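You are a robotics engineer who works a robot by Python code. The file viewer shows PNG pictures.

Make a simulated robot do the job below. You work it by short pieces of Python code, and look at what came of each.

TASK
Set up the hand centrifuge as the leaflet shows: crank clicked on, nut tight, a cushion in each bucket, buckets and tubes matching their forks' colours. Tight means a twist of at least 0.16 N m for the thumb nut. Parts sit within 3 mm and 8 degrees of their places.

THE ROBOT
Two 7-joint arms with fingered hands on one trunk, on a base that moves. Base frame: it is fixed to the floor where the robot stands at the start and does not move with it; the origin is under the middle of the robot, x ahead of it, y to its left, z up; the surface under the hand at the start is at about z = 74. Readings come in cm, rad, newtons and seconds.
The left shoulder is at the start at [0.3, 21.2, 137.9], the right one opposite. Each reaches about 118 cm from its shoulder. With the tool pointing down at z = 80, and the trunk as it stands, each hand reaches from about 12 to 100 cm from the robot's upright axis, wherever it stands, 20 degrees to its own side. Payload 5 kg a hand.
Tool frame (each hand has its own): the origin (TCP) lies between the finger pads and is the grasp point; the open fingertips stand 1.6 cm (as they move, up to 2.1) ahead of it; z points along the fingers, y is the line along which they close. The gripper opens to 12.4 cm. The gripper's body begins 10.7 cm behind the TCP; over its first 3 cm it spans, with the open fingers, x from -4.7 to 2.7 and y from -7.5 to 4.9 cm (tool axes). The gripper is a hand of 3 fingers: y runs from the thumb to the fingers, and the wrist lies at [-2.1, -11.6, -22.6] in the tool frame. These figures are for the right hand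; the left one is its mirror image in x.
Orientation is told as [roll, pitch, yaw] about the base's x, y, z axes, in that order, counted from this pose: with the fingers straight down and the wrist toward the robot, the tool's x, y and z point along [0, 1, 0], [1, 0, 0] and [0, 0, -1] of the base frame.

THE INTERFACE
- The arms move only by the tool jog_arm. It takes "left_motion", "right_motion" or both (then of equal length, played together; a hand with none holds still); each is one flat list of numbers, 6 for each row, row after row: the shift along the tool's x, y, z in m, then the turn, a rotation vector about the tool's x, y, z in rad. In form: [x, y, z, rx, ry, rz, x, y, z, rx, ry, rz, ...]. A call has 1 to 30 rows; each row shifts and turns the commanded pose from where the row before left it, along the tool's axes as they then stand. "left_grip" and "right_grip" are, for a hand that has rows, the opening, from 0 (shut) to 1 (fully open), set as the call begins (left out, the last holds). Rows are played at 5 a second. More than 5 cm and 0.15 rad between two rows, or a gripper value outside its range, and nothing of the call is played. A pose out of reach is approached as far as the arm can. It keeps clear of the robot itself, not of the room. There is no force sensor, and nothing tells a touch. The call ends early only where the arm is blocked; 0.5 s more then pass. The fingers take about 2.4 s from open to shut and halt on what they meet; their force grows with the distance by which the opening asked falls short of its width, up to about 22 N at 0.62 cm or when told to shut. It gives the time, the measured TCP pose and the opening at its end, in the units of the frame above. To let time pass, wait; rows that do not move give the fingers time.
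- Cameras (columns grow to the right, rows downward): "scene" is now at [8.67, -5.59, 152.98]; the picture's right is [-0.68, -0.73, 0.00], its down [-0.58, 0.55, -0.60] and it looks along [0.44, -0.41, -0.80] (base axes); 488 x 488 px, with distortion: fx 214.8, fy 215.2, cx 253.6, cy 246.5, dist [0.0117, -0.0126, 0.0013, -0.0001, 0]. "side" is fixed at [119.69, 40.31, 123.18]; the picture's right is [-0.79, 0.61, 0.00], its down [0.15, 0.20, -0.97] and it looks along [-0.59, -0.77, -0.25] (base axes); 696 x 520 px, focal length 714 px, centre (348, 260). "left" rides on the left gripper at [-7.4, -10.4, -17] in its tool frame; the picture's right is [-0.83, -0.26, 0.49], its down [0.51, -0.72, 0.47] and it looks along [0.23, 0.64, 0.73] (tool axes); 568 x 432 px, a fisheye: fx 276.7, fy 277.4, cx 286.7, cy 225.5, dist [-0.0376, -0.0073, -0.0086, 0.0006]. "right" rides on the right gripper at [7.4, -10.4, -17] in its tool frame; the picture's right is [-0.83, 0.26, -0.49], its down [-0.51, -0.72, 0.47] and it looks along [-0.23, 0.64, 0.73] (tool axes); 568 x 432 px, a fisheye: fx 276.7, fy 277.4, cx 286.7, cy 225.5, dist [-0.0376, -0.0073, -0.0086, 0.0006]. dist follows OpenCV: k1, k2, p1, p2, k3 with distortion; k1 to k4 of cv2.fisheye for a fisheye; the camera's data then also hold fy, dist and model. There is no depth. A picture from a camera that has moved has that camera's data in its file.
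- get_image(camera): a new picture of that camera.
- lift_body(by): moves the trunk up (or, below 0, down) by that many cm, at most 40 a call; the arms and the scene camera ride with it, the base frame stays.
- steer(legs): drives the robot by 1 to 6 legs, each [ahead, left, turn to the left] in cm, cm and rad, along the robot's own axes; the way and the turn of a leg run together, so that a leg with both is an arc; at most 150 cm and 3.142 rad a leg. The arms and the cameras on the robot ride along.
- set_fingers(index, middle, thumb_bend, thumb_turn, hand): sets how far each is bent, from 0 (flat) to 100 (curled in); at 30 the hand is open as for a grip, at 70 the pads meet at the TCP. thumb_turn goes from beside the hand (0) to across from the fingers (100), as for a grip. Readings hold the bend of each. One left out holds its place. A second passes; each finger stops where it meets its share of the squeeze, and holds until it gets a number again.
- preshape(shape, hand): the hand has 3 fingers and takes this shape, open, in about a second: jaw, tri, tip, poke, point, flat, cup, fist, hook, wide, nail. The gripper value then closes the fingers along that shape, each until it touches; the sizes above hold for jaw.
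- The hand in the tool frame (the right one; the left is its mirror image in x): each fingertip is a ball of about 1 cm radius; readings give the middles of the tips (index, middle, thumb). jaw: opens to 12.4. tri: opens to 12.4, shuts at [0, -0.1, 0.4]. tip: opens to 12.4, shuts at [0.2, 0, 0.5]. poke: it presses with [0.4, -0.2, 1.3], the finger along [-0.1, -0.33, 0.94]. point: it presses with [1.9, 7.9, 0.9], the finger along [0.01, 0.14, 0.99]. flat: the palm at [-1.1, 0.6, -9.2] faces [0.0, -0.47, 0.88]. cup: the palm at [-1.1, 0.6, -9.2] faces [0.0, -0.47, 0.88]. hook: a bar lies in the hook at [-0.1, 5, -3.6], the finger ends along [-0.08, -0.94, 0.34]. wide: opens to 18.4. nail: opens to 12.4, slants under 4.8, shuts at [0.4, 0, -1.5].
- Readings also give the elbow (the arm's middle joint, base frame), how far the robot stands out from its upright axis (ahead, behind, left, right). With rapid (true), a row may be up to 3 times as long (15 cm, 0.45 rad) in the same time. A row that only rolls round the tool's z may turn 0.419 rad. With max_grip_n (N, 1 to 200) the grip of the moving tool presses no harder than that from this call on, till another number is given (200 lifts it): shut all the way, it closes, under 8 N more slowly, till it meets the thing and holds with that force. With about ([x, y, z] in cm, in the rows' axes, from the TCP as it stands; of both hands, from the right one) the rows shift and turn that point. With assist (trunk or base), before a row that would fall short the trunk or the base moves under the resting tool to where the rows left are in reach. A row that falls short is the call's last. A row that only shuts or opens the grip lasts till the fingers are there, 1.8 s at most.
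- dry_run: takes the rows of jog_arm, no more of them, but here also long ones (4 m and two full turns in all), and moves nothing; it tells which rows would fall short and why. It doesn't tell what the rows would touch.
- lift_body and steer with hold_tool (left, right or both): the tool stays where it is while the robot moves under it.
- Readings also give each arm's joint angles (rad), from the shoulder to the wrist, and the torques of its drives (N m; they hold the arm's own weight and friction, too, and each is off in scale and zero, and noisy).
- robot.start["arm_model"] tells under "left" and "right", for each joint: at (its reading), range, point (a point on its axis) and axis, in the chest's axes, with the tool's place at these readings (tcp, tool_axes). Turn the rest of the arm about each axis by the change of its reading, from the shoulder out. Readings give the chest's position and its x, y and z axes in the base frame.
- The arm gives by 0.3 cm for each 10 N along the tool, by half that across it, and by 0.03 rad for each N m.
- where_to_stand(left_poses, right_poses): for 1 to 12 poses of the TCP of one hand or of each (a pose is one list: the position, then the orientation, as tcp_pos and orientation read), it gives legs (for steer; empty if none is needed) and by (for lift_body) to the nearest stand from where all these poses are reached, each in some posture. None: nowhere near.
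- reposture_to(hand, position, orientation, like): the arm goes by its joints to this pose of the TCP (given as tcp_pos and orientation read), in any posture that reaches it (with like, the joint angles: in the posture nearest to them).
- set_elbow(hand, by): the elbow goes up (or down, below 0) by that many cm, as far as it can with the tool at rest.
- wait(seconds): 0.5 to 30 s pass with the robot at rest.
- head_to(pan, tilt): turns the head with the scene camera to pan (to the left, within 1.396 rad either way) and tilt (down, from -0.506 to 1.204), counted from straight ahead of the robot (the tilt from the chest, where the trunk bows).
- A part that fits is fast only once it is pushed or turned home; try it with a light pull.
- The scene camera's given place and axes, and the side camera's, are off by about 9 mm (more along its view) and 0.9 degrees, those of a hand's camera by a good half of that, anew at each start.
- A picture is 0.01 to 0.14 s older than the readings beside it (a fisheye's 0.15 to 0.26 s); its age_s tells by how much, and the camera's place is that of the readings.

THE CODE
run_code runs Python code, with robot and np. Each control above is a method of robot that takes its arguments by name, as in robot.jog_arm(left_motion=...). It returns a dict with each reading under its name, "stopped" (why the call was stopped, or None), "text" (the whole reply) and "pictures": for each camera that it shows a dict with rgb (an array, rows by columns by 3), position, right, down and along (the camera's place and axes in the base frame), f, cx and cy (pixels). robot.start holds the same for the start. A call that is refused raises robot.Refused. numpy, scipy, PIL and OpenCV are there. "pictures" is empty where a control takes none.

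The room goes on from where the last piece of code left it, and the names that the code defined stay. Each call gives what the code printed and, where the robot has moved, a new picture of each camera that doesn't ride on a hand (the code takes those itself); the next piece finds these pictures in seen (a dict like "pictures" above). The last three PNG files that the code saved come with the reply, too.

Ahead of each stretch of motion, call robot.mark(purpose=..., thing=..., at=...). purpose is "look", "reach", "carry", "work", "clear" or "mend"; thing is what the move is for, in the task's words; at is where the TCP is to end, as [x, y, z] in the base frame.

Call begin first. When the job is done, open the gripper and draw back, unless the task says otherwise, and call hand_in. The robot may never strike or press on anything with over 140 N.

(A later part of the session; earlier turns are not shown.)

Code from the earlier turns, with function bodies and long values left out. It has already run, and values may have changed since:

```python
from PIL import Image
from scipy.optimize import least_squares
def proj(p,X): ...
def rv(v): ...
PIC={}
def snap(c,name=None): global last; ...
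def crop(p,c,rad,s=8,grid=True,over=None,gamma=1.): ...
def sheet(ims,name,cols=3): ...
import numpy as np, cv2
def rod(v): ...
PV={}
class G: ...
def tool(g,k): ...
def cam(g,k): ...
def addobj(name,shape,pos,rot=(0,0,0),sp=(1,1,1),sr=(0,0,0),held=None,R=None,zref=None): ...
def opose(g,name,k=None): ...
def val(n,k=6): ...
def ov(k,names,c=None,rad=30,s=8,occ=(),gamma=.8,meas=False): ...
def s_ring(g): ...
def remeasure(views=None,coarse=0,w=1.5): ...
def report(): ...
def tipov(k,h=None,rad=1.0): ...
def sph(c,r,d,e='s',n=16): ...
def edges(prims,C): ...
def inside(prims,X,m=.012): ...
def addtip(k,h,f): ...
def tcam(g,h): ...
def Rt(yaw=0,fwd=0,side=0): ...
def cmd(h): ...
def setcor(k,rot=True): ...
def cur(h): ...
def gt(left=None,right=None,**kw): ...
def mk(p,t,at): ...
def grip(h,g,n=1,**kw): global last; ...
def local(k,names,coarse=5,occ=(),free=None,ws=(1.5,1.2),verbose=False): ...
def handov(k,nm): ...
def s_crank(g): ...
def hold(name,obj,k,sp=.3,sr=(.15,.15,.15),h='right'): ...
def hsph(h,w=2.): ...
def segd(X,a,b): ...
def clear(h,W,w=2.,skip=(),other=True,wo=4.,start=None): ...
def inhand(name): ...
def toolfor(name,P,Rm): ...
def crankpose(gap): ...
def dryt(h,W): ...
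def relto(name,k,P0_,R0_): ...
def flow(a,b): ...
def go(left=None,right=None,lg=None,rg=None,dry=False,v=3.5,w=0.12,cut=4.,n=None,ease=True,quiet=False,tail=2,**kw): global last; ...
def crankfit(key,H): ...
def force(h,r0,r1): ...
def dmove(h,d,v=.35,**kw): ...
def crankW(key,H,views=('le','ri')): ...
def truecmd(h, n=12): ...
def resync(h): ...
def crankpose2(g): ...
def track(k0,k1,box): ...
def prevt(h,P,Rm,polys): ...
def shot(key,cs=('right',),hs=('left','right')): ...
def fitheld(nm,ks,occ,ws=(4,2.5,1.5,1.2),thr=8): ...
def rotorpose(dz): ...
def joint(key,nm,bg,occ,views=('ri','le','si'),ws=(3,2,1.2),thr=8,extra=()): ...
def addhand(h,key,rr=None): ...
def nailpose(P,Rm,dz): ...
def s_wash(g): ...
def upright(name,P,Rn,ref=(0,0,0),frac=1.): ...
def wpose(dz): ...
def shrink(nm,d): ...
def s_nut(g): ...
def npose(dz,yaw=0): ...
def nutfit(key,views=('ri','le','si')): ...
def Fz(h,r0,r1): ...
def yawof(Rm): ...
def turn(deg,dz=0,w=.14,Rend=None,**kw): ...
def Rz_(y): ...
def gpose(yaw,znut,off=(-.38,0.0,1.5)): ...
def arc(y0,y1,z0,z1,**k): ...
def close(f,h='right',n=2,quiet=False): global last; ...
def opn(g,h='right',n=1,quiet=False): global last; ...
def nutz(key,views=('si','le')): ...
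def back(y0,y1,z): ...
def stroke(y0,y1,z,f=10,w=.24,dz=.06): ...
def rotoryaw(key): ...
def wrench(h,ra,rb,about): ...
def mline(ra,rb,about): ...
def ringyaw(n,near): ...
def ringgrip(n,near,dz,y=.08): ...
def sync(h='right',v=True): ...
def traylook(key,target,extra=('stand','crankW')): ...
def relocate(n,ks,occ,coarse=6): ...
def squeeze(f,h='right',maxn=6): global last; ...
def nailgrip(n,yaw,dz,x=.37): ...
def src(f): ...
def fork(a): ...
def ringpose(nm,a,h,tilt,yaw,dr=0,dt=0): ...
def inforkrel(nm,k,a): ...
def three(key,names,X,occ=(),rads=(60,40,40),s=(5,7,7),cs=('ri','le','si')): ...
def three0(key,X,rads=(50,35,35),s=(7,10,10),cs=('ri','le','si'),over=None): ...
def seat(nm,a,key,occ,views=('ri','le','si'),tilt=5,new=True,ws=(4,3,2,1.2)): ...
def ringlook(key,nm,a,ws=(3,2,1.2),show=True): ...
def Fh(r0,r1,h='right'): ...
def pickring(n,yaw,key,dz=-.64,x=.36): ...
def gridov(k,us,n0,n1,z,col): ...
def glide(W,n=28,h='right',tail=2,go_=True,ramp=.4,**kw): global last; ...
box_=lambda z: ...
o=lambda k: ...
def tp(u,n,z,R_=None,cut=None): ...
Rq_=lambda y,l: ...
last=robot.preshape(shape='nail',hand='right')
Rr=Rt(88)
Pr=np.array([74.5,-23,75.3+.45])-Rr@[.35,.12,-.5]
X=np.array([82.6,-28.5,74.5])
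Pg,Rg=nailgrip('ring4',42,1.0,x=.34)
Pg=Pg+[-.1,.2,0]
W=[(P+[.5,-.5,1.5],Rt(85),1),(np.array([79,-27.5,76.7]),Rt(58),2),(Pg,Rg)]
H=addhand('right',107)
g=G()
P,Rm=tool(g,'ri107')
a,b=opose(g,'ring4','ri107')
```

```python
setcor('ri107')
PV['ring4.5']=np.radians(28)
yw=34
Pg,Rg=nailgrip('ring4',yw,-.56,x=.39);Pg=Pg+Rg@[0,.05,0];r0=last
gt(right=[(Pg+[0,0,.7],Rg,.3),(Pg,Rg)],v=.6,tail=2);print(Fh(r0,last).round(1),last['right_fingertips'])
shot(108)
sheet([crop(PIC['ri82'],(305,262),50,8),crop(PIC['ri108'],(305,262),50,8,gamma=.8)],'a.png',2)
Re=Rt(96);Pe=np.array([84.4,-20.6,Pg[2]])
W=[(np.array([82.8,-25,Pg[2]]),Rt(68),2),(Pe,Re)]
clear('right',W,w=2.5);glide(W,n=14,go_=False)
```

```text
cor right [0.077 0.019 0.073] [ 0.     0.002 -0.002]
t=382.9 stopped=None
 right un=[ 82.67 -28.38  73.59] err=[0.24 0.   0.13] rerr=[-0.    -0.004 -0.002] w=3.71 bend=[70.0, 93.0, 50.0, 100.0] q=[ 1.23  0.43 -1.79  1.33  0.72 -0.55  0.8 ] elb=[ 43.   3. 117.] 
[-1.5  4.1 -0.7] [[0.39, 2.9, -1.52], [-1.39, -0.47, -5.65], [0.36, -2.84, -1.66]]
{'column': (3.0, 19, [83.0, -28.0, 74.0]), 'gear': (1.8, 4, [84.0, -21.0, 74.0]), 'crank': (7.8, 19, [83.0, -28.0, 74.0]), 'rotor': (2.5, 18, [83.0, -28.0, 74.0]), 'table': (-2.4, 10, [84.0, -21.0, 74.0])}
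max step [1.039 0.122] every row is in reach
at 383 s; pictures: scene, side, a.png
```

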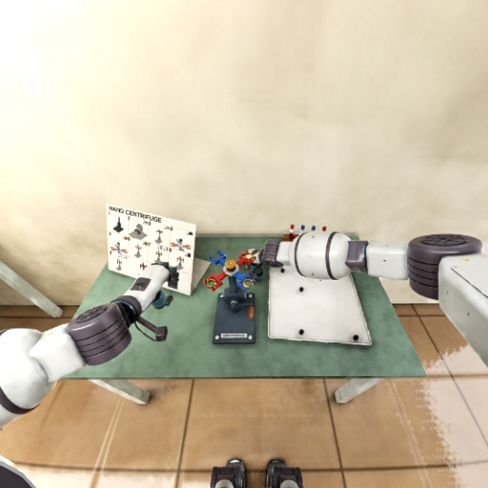

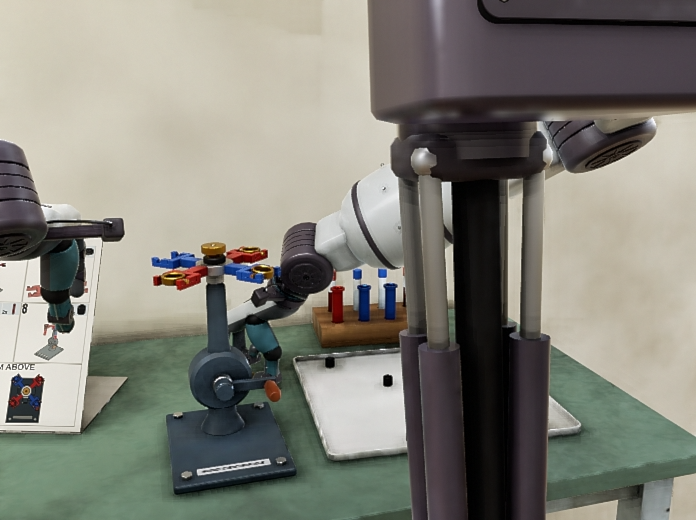

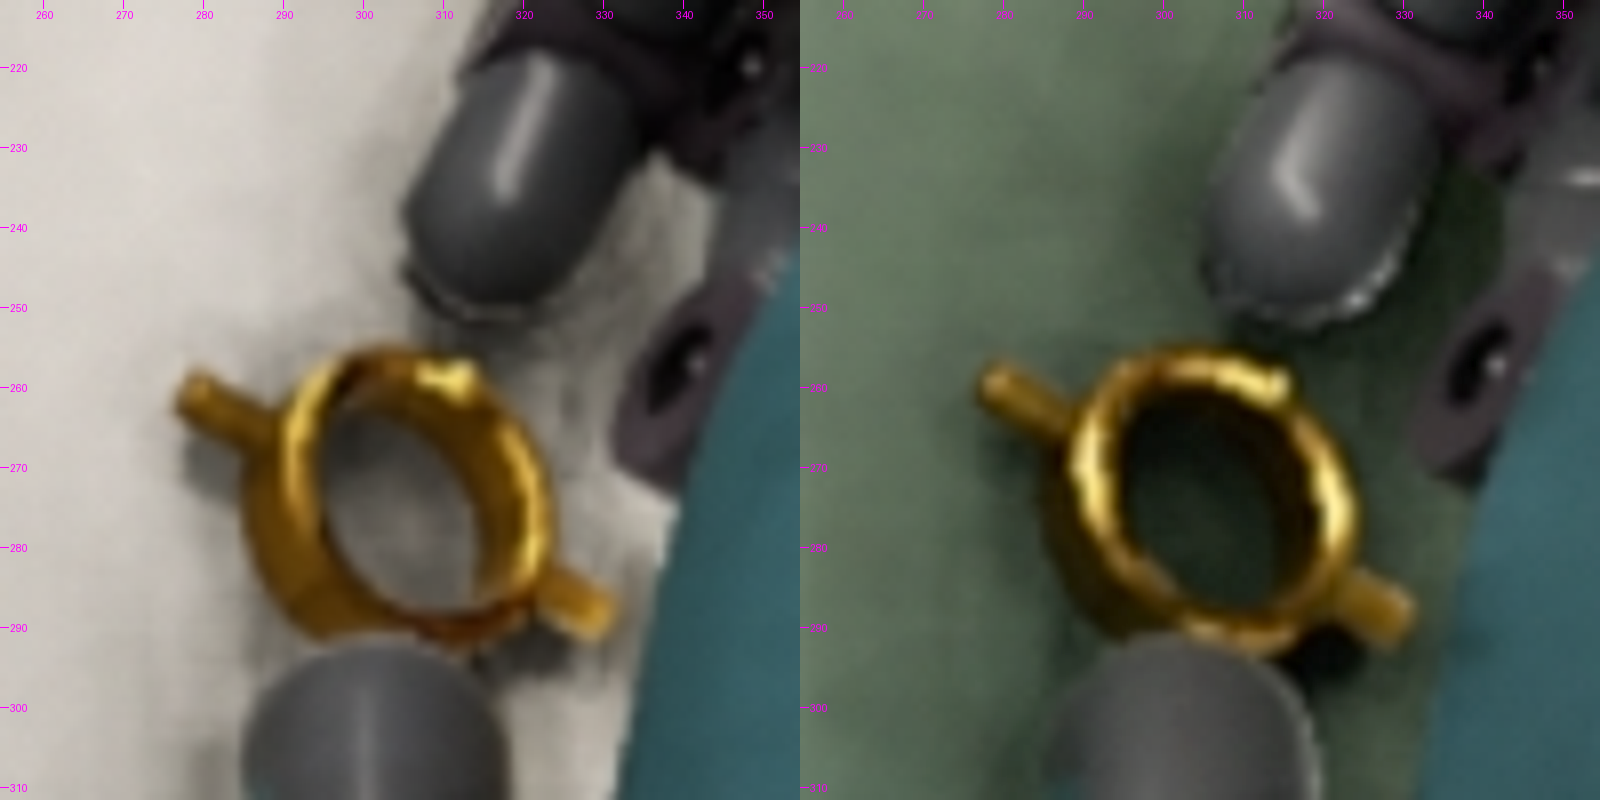

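```python
Re=Rt(90);Pe=np.array([84.6,-20.55,Pg[2]+.05])
W=[(np.array([83,-25,Pg[2]+.05]),Rt(64),2),(Pe,Re)]
squeeze(4.5,maxn=4)
r1=last
mk('mend','trunnion ring',Pe)
glide(W,n=15);print(last['right_fingertips'])
shot(109,('right','side'))
H=addhand('right',109)
local('ri109',['stand','cush1','cush2','crankW'],coarse=3,occ=[H]);g=G();print(tool(g,'ri109')[0])
edge=np.array([[u,-17.45,75.25] for u in np.linspace(81.5,90,18)])
sheet([crop(PIC['ri109'],(295,262),60,8,gamma=.7,over=[(proj(cam(g,'ri109'),edge),(255,0,0)),(proj(cam(g,'ri109'),edge-[0,0,1.1]),(0,255,255))]),crop(PIC['ri83'],(295,262),60,8)],'a.png',2)
```

```text
squeeze [2.33, 2.32] 385.3 [[0.49, 1.99, -1.55], [-1.21, -0.4, -6.8], [0.28, -2.31, -1.72]]
t=388.8 stopped=None
 right un=[ 84.68 -20.66  73.4 ] err=[ 0.16 -0.09 -0.11] rerr=[ 0.002 -0.001  0.   ] w=2.29 bend=[72.0, 99.0, 50.0, 100.0] q=[ 1.25  0.41 -1.8   1.25  1.92 -0.62 -1.06] elb=[ 44.   2. 118.] 
[[0.49, 1.99, -1.55], [-1.21, -0.4, -6.8], [0.28, -2.31, -1.72]]
[ 84.587 -20.607  73.57 ]
at 389 s; pictures: scene, side, a.png
```

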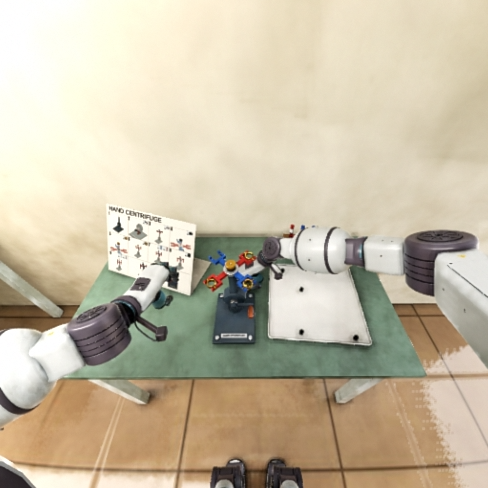

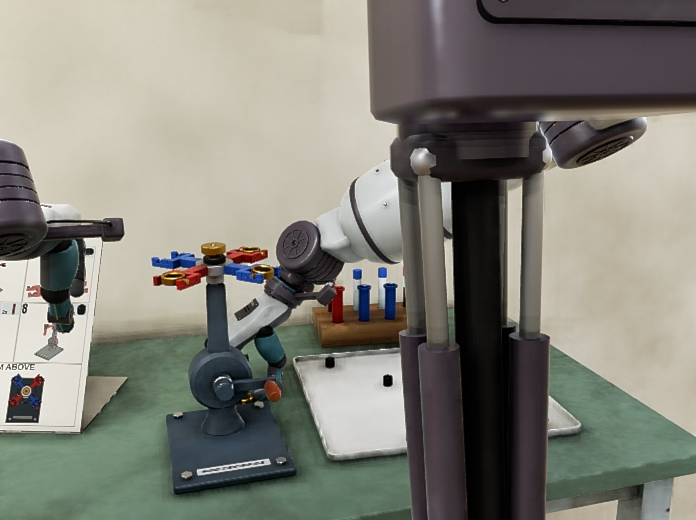

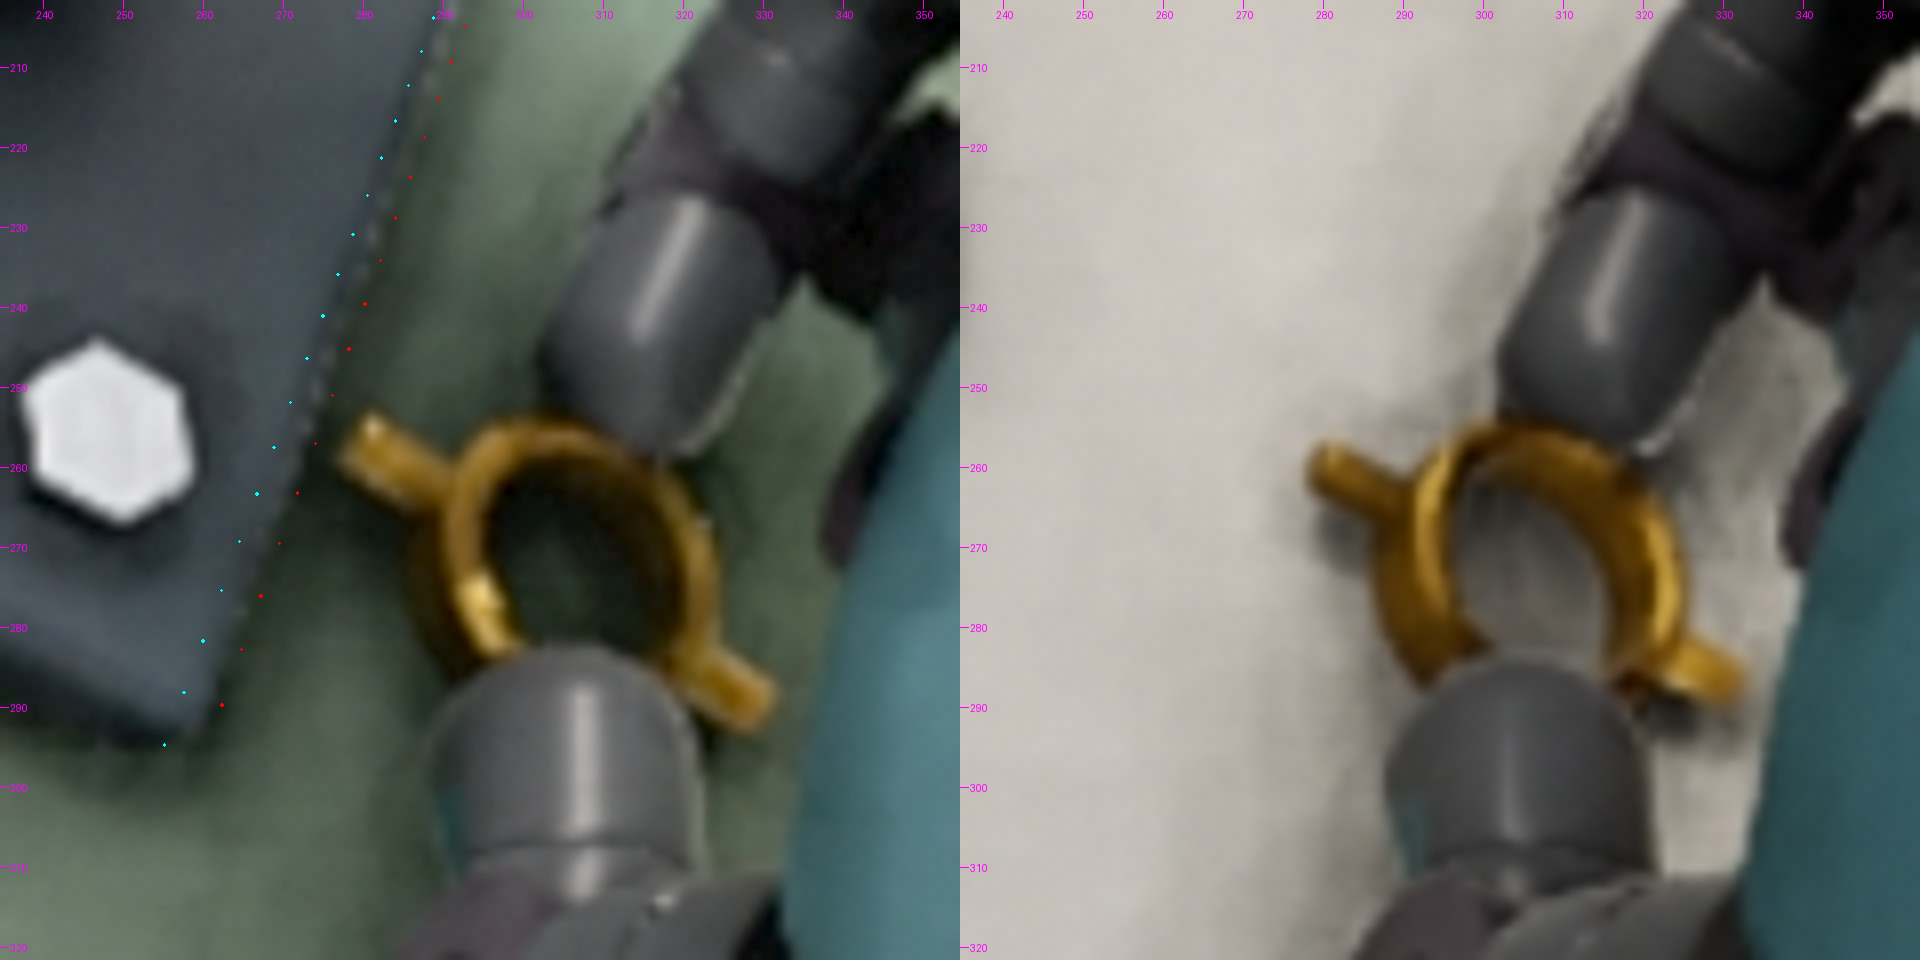

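```python
setcor('ri109')
P,Rm=cur('right');print(P)
W=[(P+[0,0,1.55],Rm,.35),(P+[0,1.25,1.55],Rm,.35),(P+[0,1.25,.5],Rm)]
glide(W,n=8,ramp=.25);print(last['right_fingertips'])
shot(110,('right','side'))
g=G()
sheet([crop(PIC['ri110'],(295,262),60,8,gamma=.7),crop(PIC['si110'],(250,395),24,20,gamma=.7)],'a.png',2)
```

```text
cor right [ 0.064 -0.038  0.062] [ 0.002  0.001 -0.001]
[ 84.587 -20.607  73.57 ]
t=390.9 stopped=None
 right un=[ 84.65 -19.43  74.23] err=[ 0.13 -0.11  0.22] rerr=[ 0.002 -0.001  0.   ] w=2.11 bend=[73.0, 99.0, 50.0, 100.0] q=[ 1.27  0.43 -1.82  1.3   1.91 -0.6  -1.02] elb=[ 43.   2. 119.] 
[[0.49, 1.89, -1.56], [-1.21, -0.4, -6.8], [0.31, -2.27, -1.54]]
at 391 s; pictures: scene, side, a.png
```

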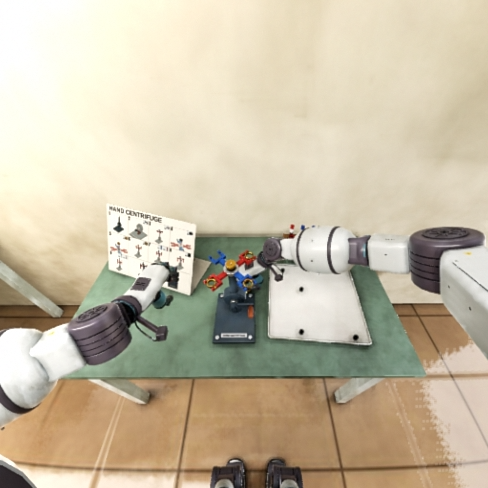

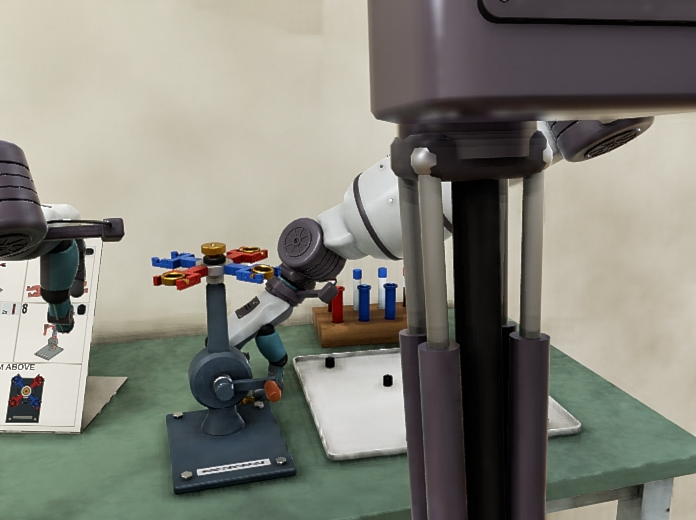

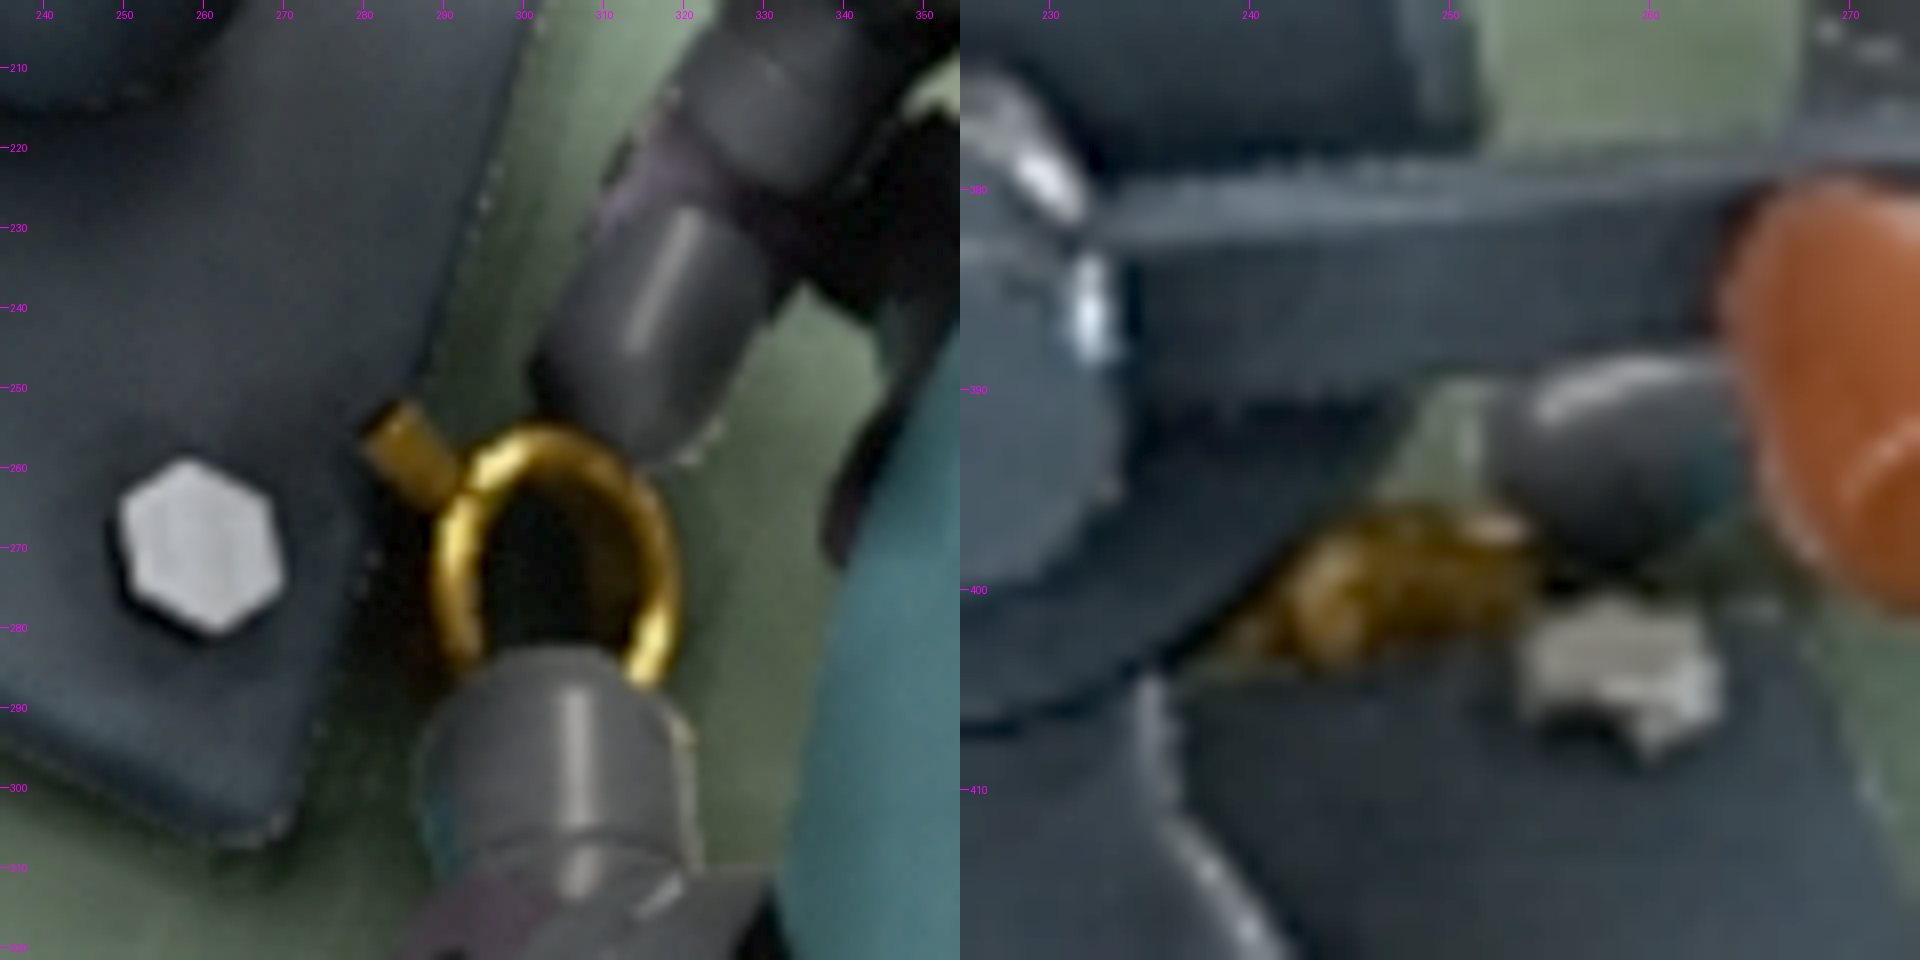

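```python
opn(.275,n=2)
shot(111,('right','side'))
H=addhand('right',111)
local('ri111',['stand','cush1','cush2','crankW'],coarse=3,occ=[H]);g=G();print(tool(g,'ri111')[0])
sheet([crop(PIC['ri111'],(300,268),45,10,gamma=.6),crop(PIC['si111'],(250,395),22,20,gamma=.7)],'a.png',2)
```

```text
t=392.5 stopped=None
 right un=[ 84.51 -19.34  74.02] err=[-0.01 -0.02  0.01] rerr=[ 0.002 -0.001  0.   ] w=3.49 bend=[70.0, 93.0, 50.0, 100.0] q=[ 1.26  0.43 -1.83  1.3   1.91 -0.6  -1.02] elb=[ 43.   2. 119.] 
[[0.43, 2.68, -1.44], [-1.32, -0.51, -5.73], [0.33, -2.74, -1.63]]
[ 84.544 -19.374  74.028]
at 393 s; pictures: scene, side, a.png
```

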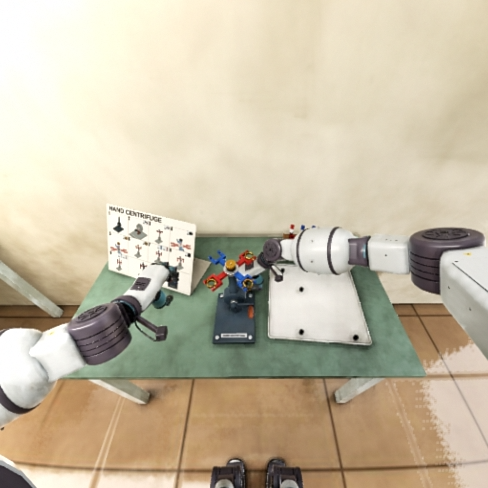

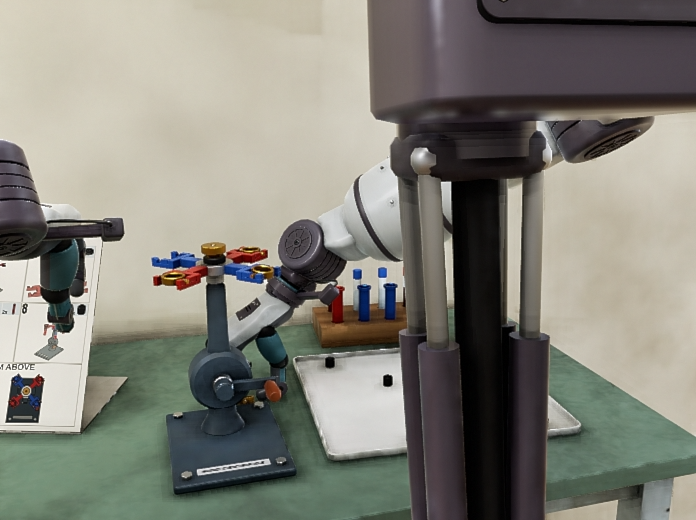

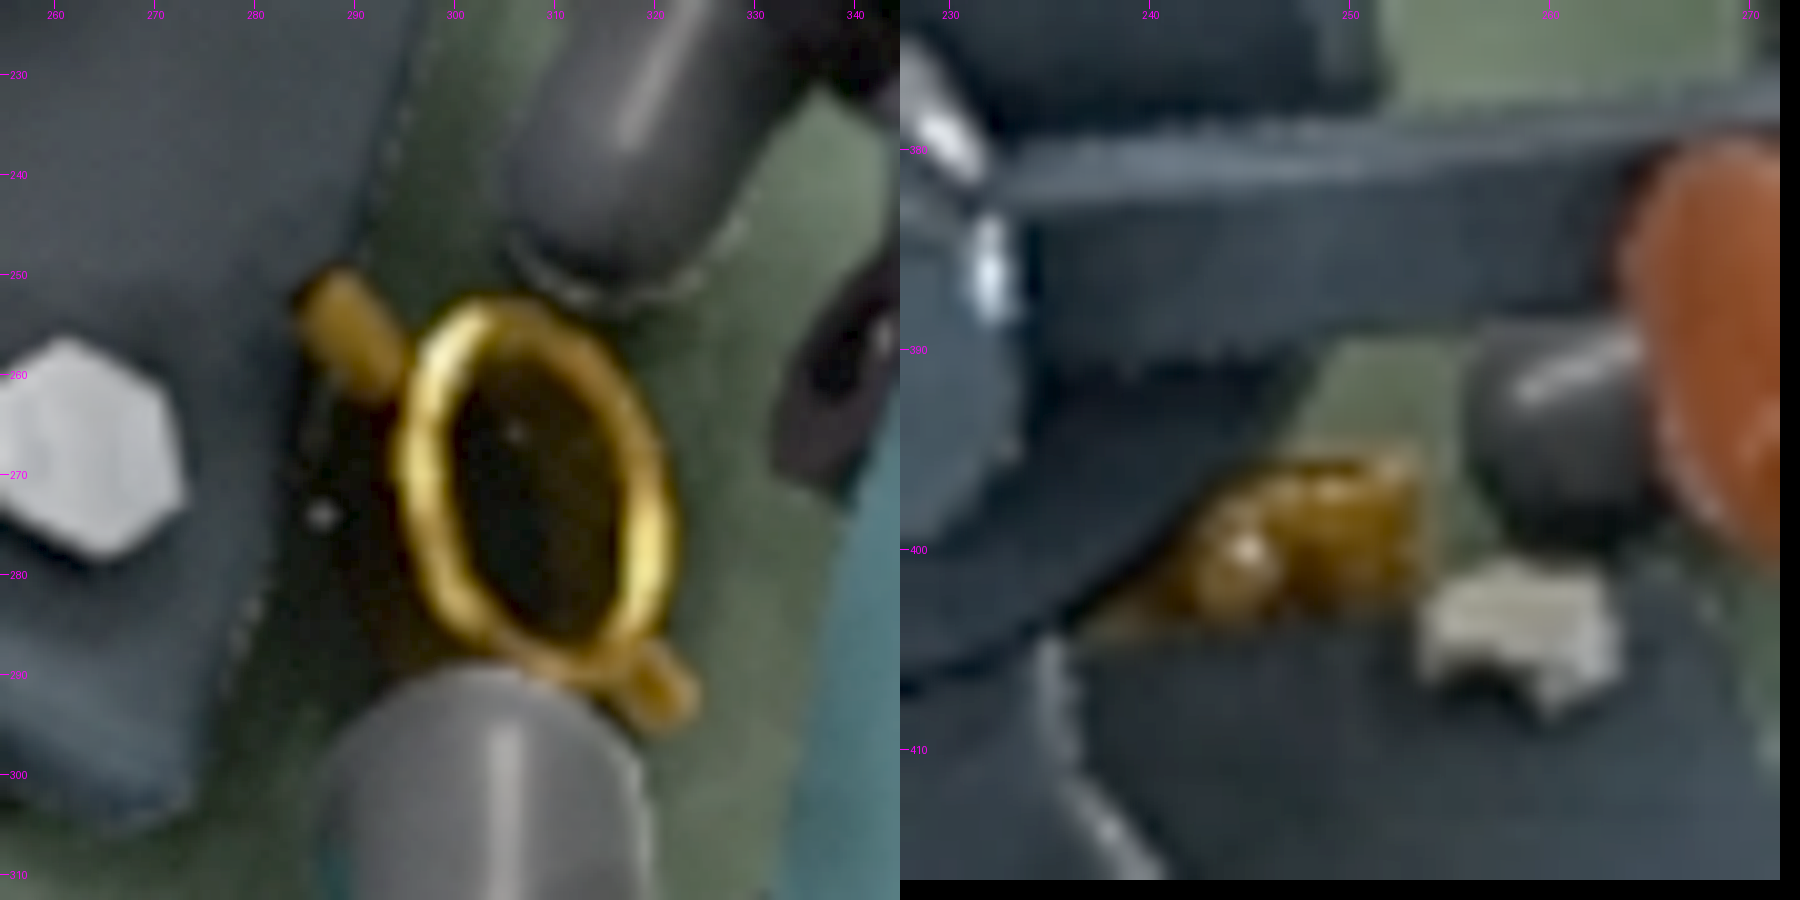

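```python
g=G();c=cam(g,'ri111');cs=cam(g,'si111')
pts=np.array([(305.5,254.5),(299.5,258),(296.7,266),(297.3,275),(301.5,284.5),(309,289),(315,289),(319,284),(320,276),(318,268),(313,259)])
R_0=rod([np.radians(17),0,0])@rod([0,0,np.radians(85)])
th=np.linspace(0,2*np.pi,400)
def f_(p):
    Rq=rod(p[3:])@R_0;Cq=p[:3]
    U=proj(c,Cq+np.c_[1.29*np.cos(th),1.29*np.sin(th),th*0+.36]@Rq.T)
    r=[np.linalg.norm(U-q,axis=1).min() for q in pts]
    E=Cq+np.array([[2.2,0,0],[-2.2,0,0]])@Rq.T
    r+=list(((proj(c,E)-[[286,253],[321.3,293.3]])*.7).ravel())+list((proj(cs,E[:1])[0]-[244.3,402.3])*1.5)
    r+=[(E[1,2]-74.4)*10]
    return np.array(r)
s=least_squares(f_,[84.45,-19.2,75,0,0,0],diff_step=None,x_scale=[1,1,1,.5,.5,.5]);Cq=s.x[:3];Rq=rod(s.x[3:])@R_0
print(Cq,Rq.round(3),s.fun.round(1))
P,Rm=tool(g,'ri111');print(Rm.T@(Cq-P),(Rm.T@Rq).round(2))
addobj('rS',s_ring,Cq-Rq@[0,0,.39],sp=(.1,.1,.1),sr=(.05,.05,.05),R=Rq)
sheet([ov('ri111',['rS'],c=(303,270),rad=36,s=12,gamma=.5),ov('si111',['rS'],c=(248,399),rad=18,s=24)],'a.png',2)
```

```text
[ 84.477 -19.001  74.98 ] [[ 0.152 -0.987  0.047]
 [ 0.949  0.132 -0.288]
 [ 0.278  0.088  0.957]] [ 0.4  0.6  0.4  0.1  0.5  0.8  0.4  0.1  0.1  0.2  0.2 -0.3 -0.3  0.6 -0.6 -0.5 -0.6 -0.3]
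[ 0.373 -0.066 -0.952] [[ 0.95  0.13 -0.29]
 [ 0.15 -0.99  0.05]
 [-0.28 -0.09 -0.96]]
at 393 s; pictures: a.png
```

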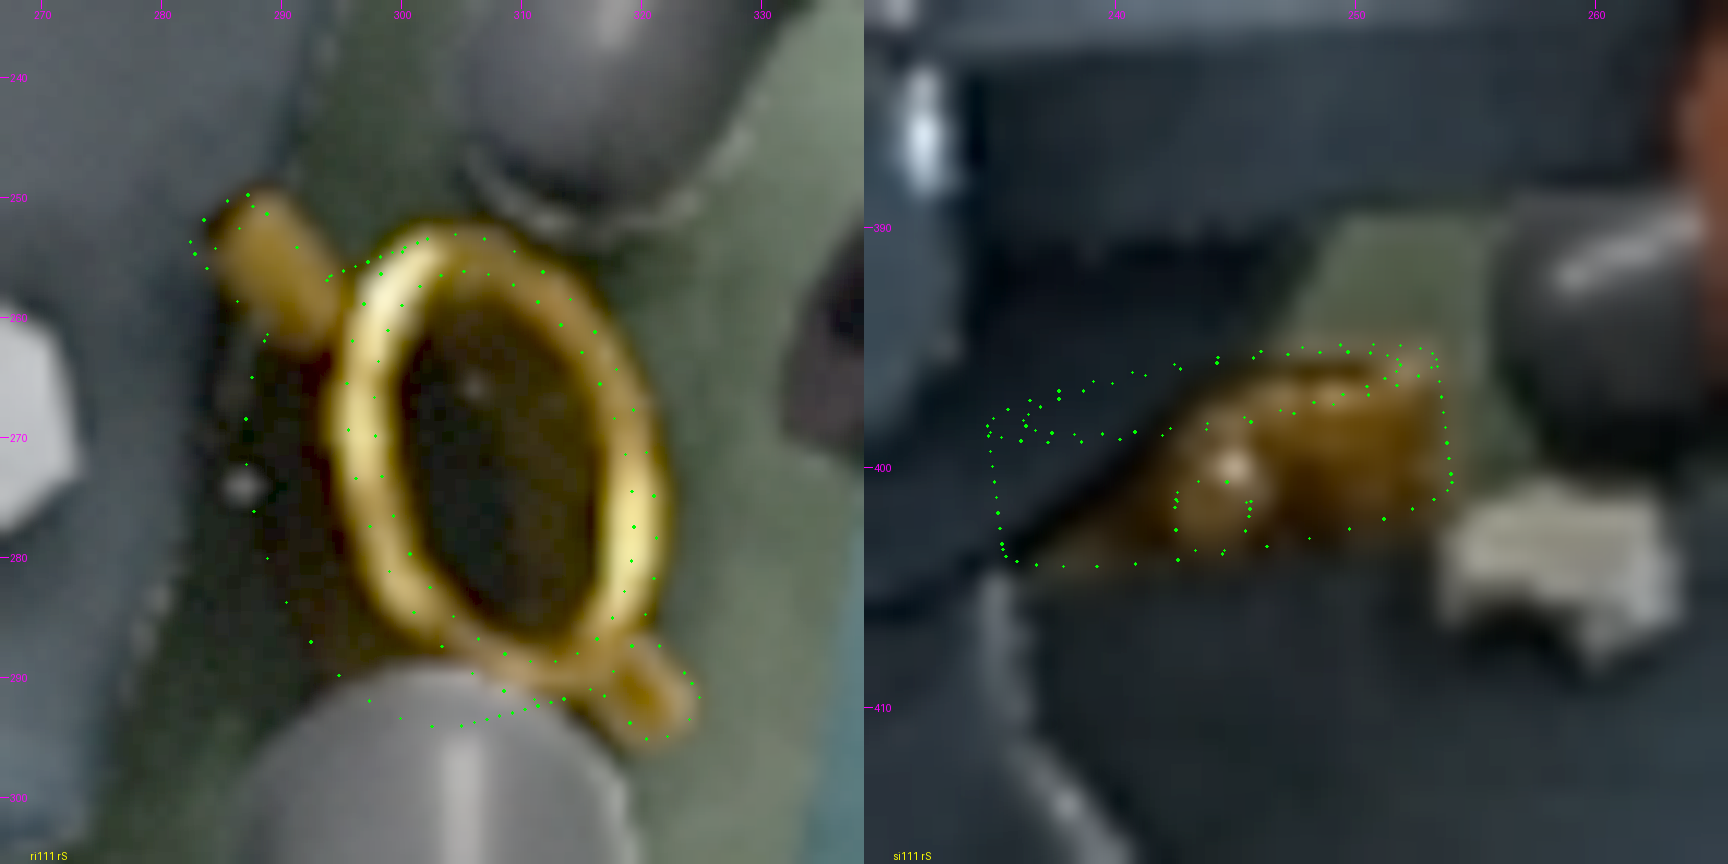

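```python
setcor('ri111')
P,Rm=cur('right');r0=last
gt(right=[(P+[0,.02,-.37],Rm)],v=.6,tail=1);print(Fh(r0,last).round(1))
squeeze(5,maxn=4)
shot(112)
P,Rm=cur('right')
gt(right=[(P+[0,-.2,1.2],Rm,.5),(P+[-.5,-2.5,2.],Rm)],v=.8,tail=2);print(last['right_fingertips'])
shot(113,('right','side'))
sheet([crop(PIC['ri112'],(305,268),40,10,gamma=.6),crop(PIC['ri113'],(305,268),40,10,gamma=.6)],'a.png',2)
```

```text
cor right [ 0.021 -0.054  0.02 ] [ 0.001  0.001 -0.002]
t=393.0 stopped=None
 right un=[ 84.56 -19.38  73.49] err=[ 0.04 -0.08 -0.15] rerr=[ 0.003 -0.001  0.   ] w=3.44 bend=[70.0, 93.0, 50.0, 100.0] q=[ 1.26  0.42 -1.82  1.29  1.91 -0.6  -1.02] elb=[ 43.   2. 118.] 
[-1.2 -0.   1.7]
squeeze [2.23, 2.22] 395.2 [[0.52, 1.99, -1.36], [-1.23, -0.44, -6.76], [0.3, -2.36, -1.58]]
t=397.1 stopped=None
 right un=[ 84.18 -21.85  75.71] err=[ 0.16 -0.05  0.07] rerr=[ 0.002 -0.001  0.   ] w=2.22 bend=[72.0, 99.0, 50.0, 100.0] q=[ 1.28  0.42 -1.8   1.25  1.94 -0.65 -1.06] elb=[ 43.   2. 119.] 
[[0.52, 1.99, -1.36], [-1.23, -0.44, -6.76], [0.3, -2.36, -1.58]]
at 397 s; pictures: scene, side, a.png
```

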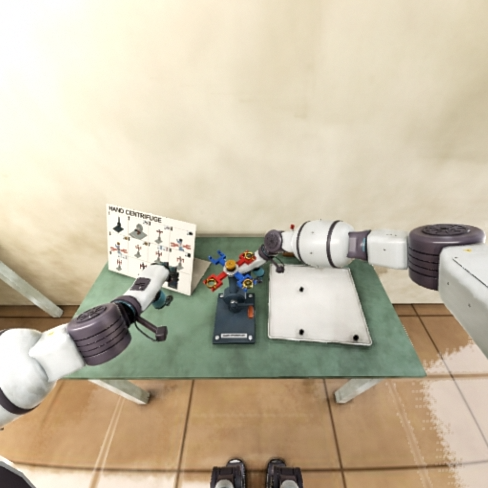

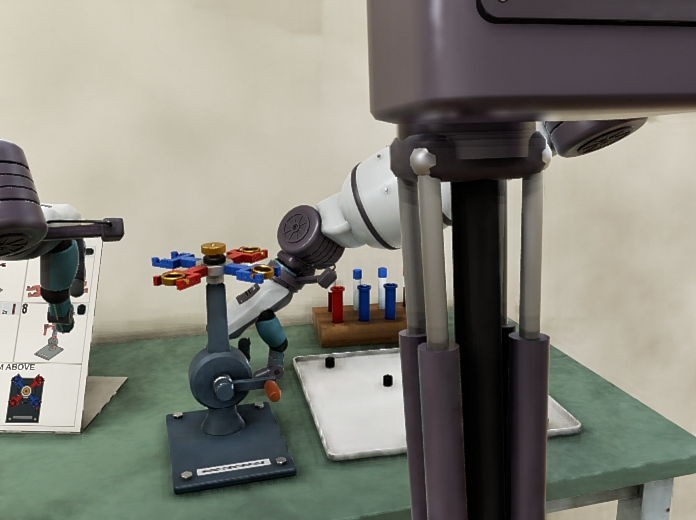

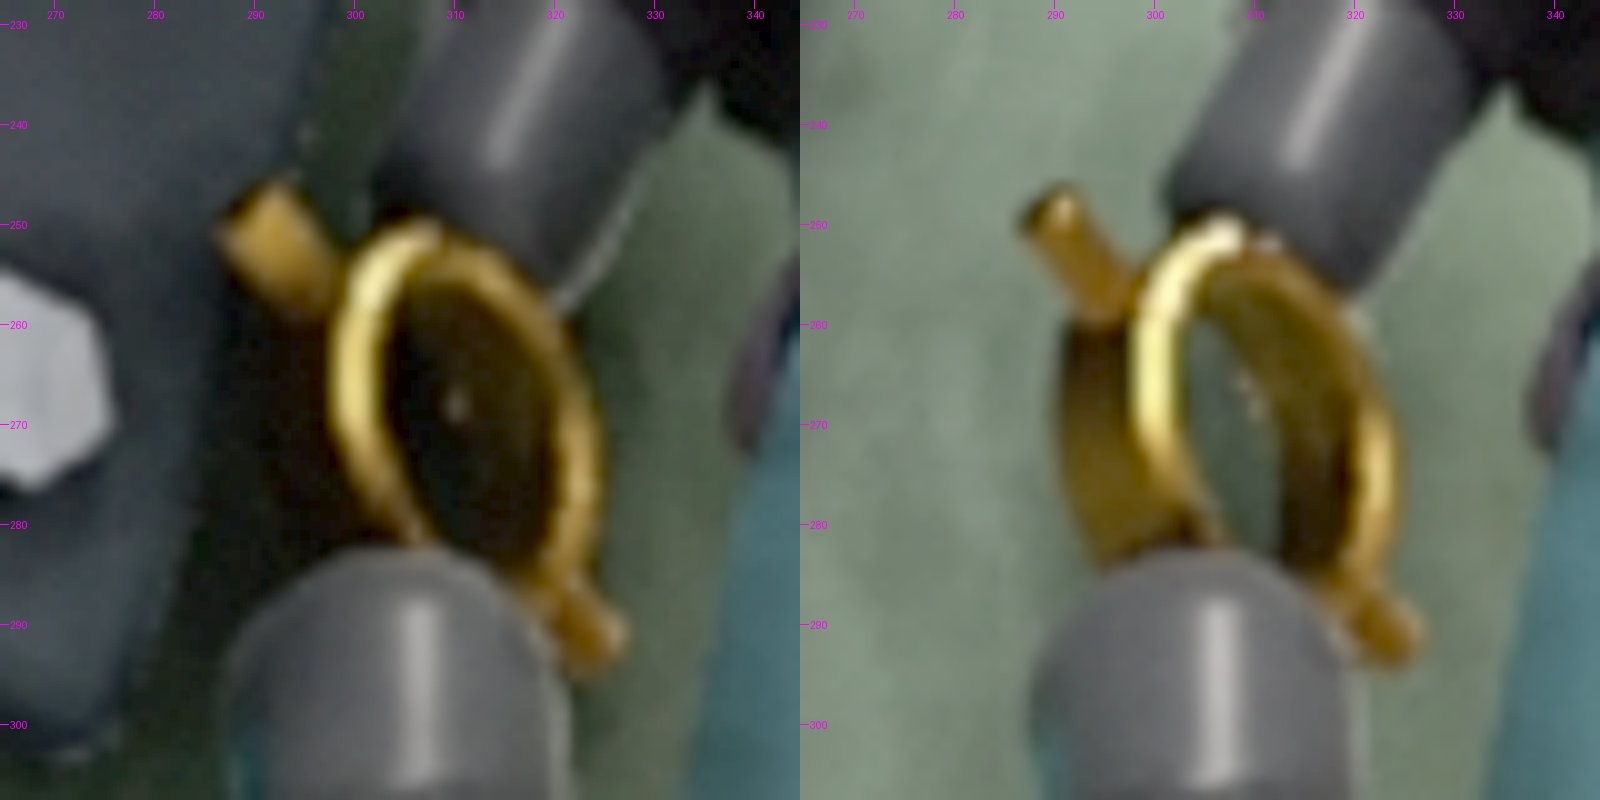

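```python
g=G();c=cam(g,'ri113');P,Rm=tool(g,'ri113')
pts=np.array([(308,251.5),(303,254.5),(300,261),(299.6,268),(302,275),(306,282),(320.5,284),(322.3,277),(321.5,269),(318,260),(313,254)])
Rin=Rm.T@Rq
def f_(p):
    Ri=rod(p[3:])@Rin;Rw=Rm@Ri;Cw=P+Rm@p[:3]
    U=proj(c,Cw+np.c_[1.29*np.cos(th),1.29*np.sin(th),th*0+.36]@Rw.T)
    r=[np.linalg.norm(U-q,axis=1).min() for q in pts]
    E=Cw+np.array([[2.2,0,0],[-2.2,0,0]])@Rw.T
    r+=list(((proj(c,E)-[[289,249.3],[323.5,291.5]])*.7).ravel())+list((p[:3]-[.36,-.12,-1.35])/[.15,.1,.15]*.4)
    return np.array(r)
s=least_squares(f_,[.36,-.1,-1.35,0,0,0]);Ri=rod(s.x[3:])@Rin;print(s.x,Ri.round(2),s.fun.round(1))
addobj('rg0',s_ring,s.x[:3]-Ri@[0,0,.39],sp=(.2,.2,.2),sr=(.12,.12,.12),held='right',R=Ri)
C,e,t=fork(315)
Pp,Rp=ringpose('rg0',315,3.3,6,54);print(Pp,Rp)
P,Rm=cur('right')
W1=[(np.array([79.5,-28.5,77.]),Rt(72),3),(np.array([77,-31,83.]),Rt(62))]
W2=[(np.array([78,-31,100.]),Rt(56),5),(np.array([92,-26,104.]),Rp,4),(Pp+[0,-1,2.5],Rp,1.5),(Pp,Rp)]
clear('right',W1,w=2.5);clear('right',W2,w=2.5,start=W1[-1]);glide(W1+W2,go_=False)
sheet([ov('ri113',['rg0'],c=(305,268),rad=36,s=12,gamma=.5)],'a.png')
```

```text
[ 0.436 -0.07  -1.395  0.016  0.045  0.013] [[ 0.93  0.14 -0.33]
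 [ 0.17 -0.98  0.06]
 [-0.32 -0.11 -0.94]] [ 0.4  0.4  0.1  0.5  0.1  0.4  0.1  0.   0.   0.1  0.1  0.1 -0.4  0.2 -0.4  0.2  0.2 -0.1]
[ 93.595 -17.662  99.693] [[ 0.54   0.813 -0.216]
 [ 0.78  -0.58  -0.234]
 [-0.316 -0.042 -0.948]]
{'column': (6.3, 4, [84.0, -22.0, 76.0]), 'gear': (3.7, 4, [84.0, -22.0, 76.0]), 'rotor': (4.4, 17, [84.0, -22.0, 76.0]), 'table': (-0.3, 10, [84.0, -22.0, 76.0])}
{'column': (2.4, 11, [94.0, -18.0, 100.0]), 'rotor': (-0.4, 10, [94.0, -18.0, 100.0]), 'table': (7.0, 10, [77.0, -31.0, 83.0])}
max step [3.362 0.075] every row is in reach
at 397 s; pictures: scene, side, a.png
```

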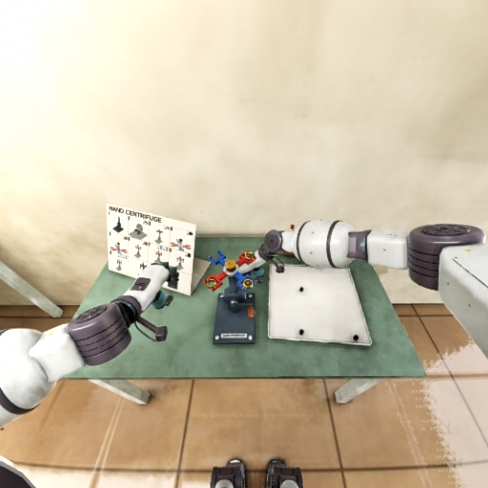

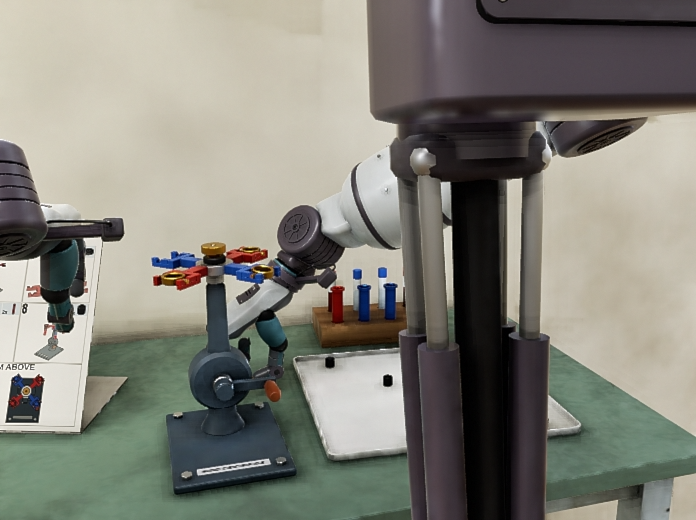

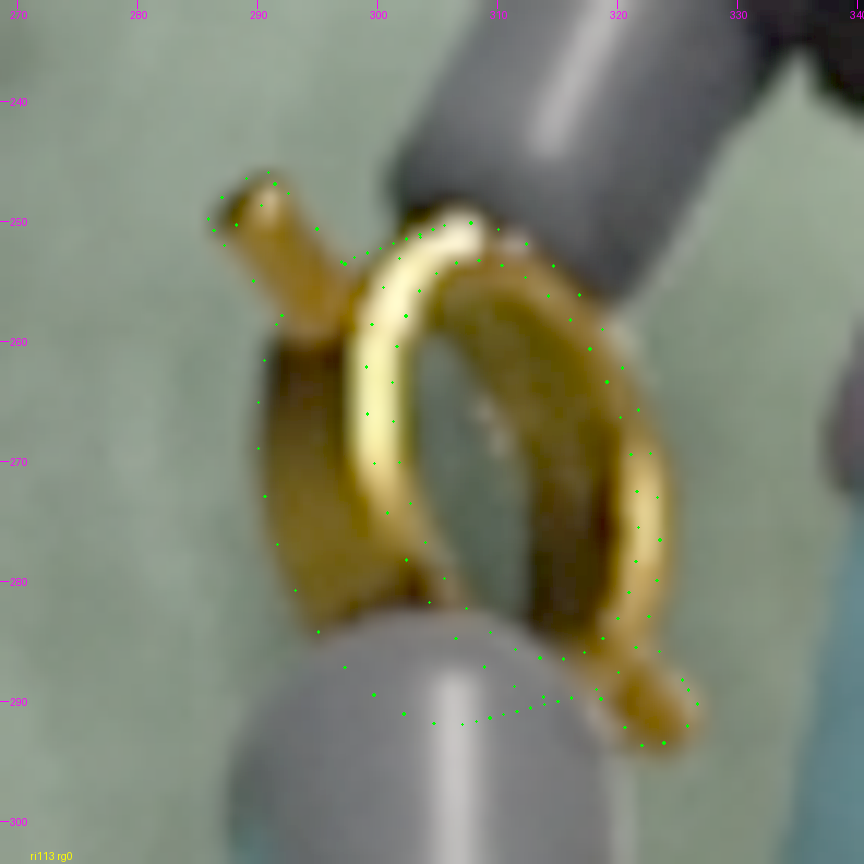

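```python
W1=[(np.array([80.5,-27.5,76.3]),Rt(74),3),(np.array([78.5,-31,78.]),Rt(62))]
mk('carry','trunnion ring',Pp)
glide(W1,n=12);print(last['right_fingertips'])
shot(114)
sheet([crop(PIC['ri113'],(305,268),40,10,gamma=.6),crop(PIC['ri114'],(305,268),40,10,gamma=.6)],'a.png',2)
W2=[(np.array([77.5,-31.5,100.]),Rt(56),5),(np.array([92,-26,104.]),Rp,4),(Pp+[0,-1,2.5],Rp,1.5),(Pp,Rp)]
clear('right',W2,w=2.5);glide(W2,n=22,go_=False)
```

```text
t=400.1 stopped=None
 right un=[ 78.52 -30.98  78.08] err=[ 0.04 -0.03  0.1 ] rerr=[0.001 0.005 0.001] w=2.21 bend=[72.0, 99.0, 50.0, 100.0] q=[ 1.38  0.45 -1.91  1.2   1.82 -0.44 -0.53] elb=[ 42.   0. 123.] 
[[0.52, 1.99, -1.36], [-1.23, -0.44, -6.76], [0.3, -2.36, -1.58]]
{'column': (2.4, 11, [94.0, -18.0, 100.0]), 'rotor': (-0.4, 10, [94.0, -18.0, 100.0]), 'table': (2.0, 10, [79.0, -31.0, 78.0])}
max step [3.341 0.061] every row is in reach
at 400 s; pictures: scene, side, a.png
```

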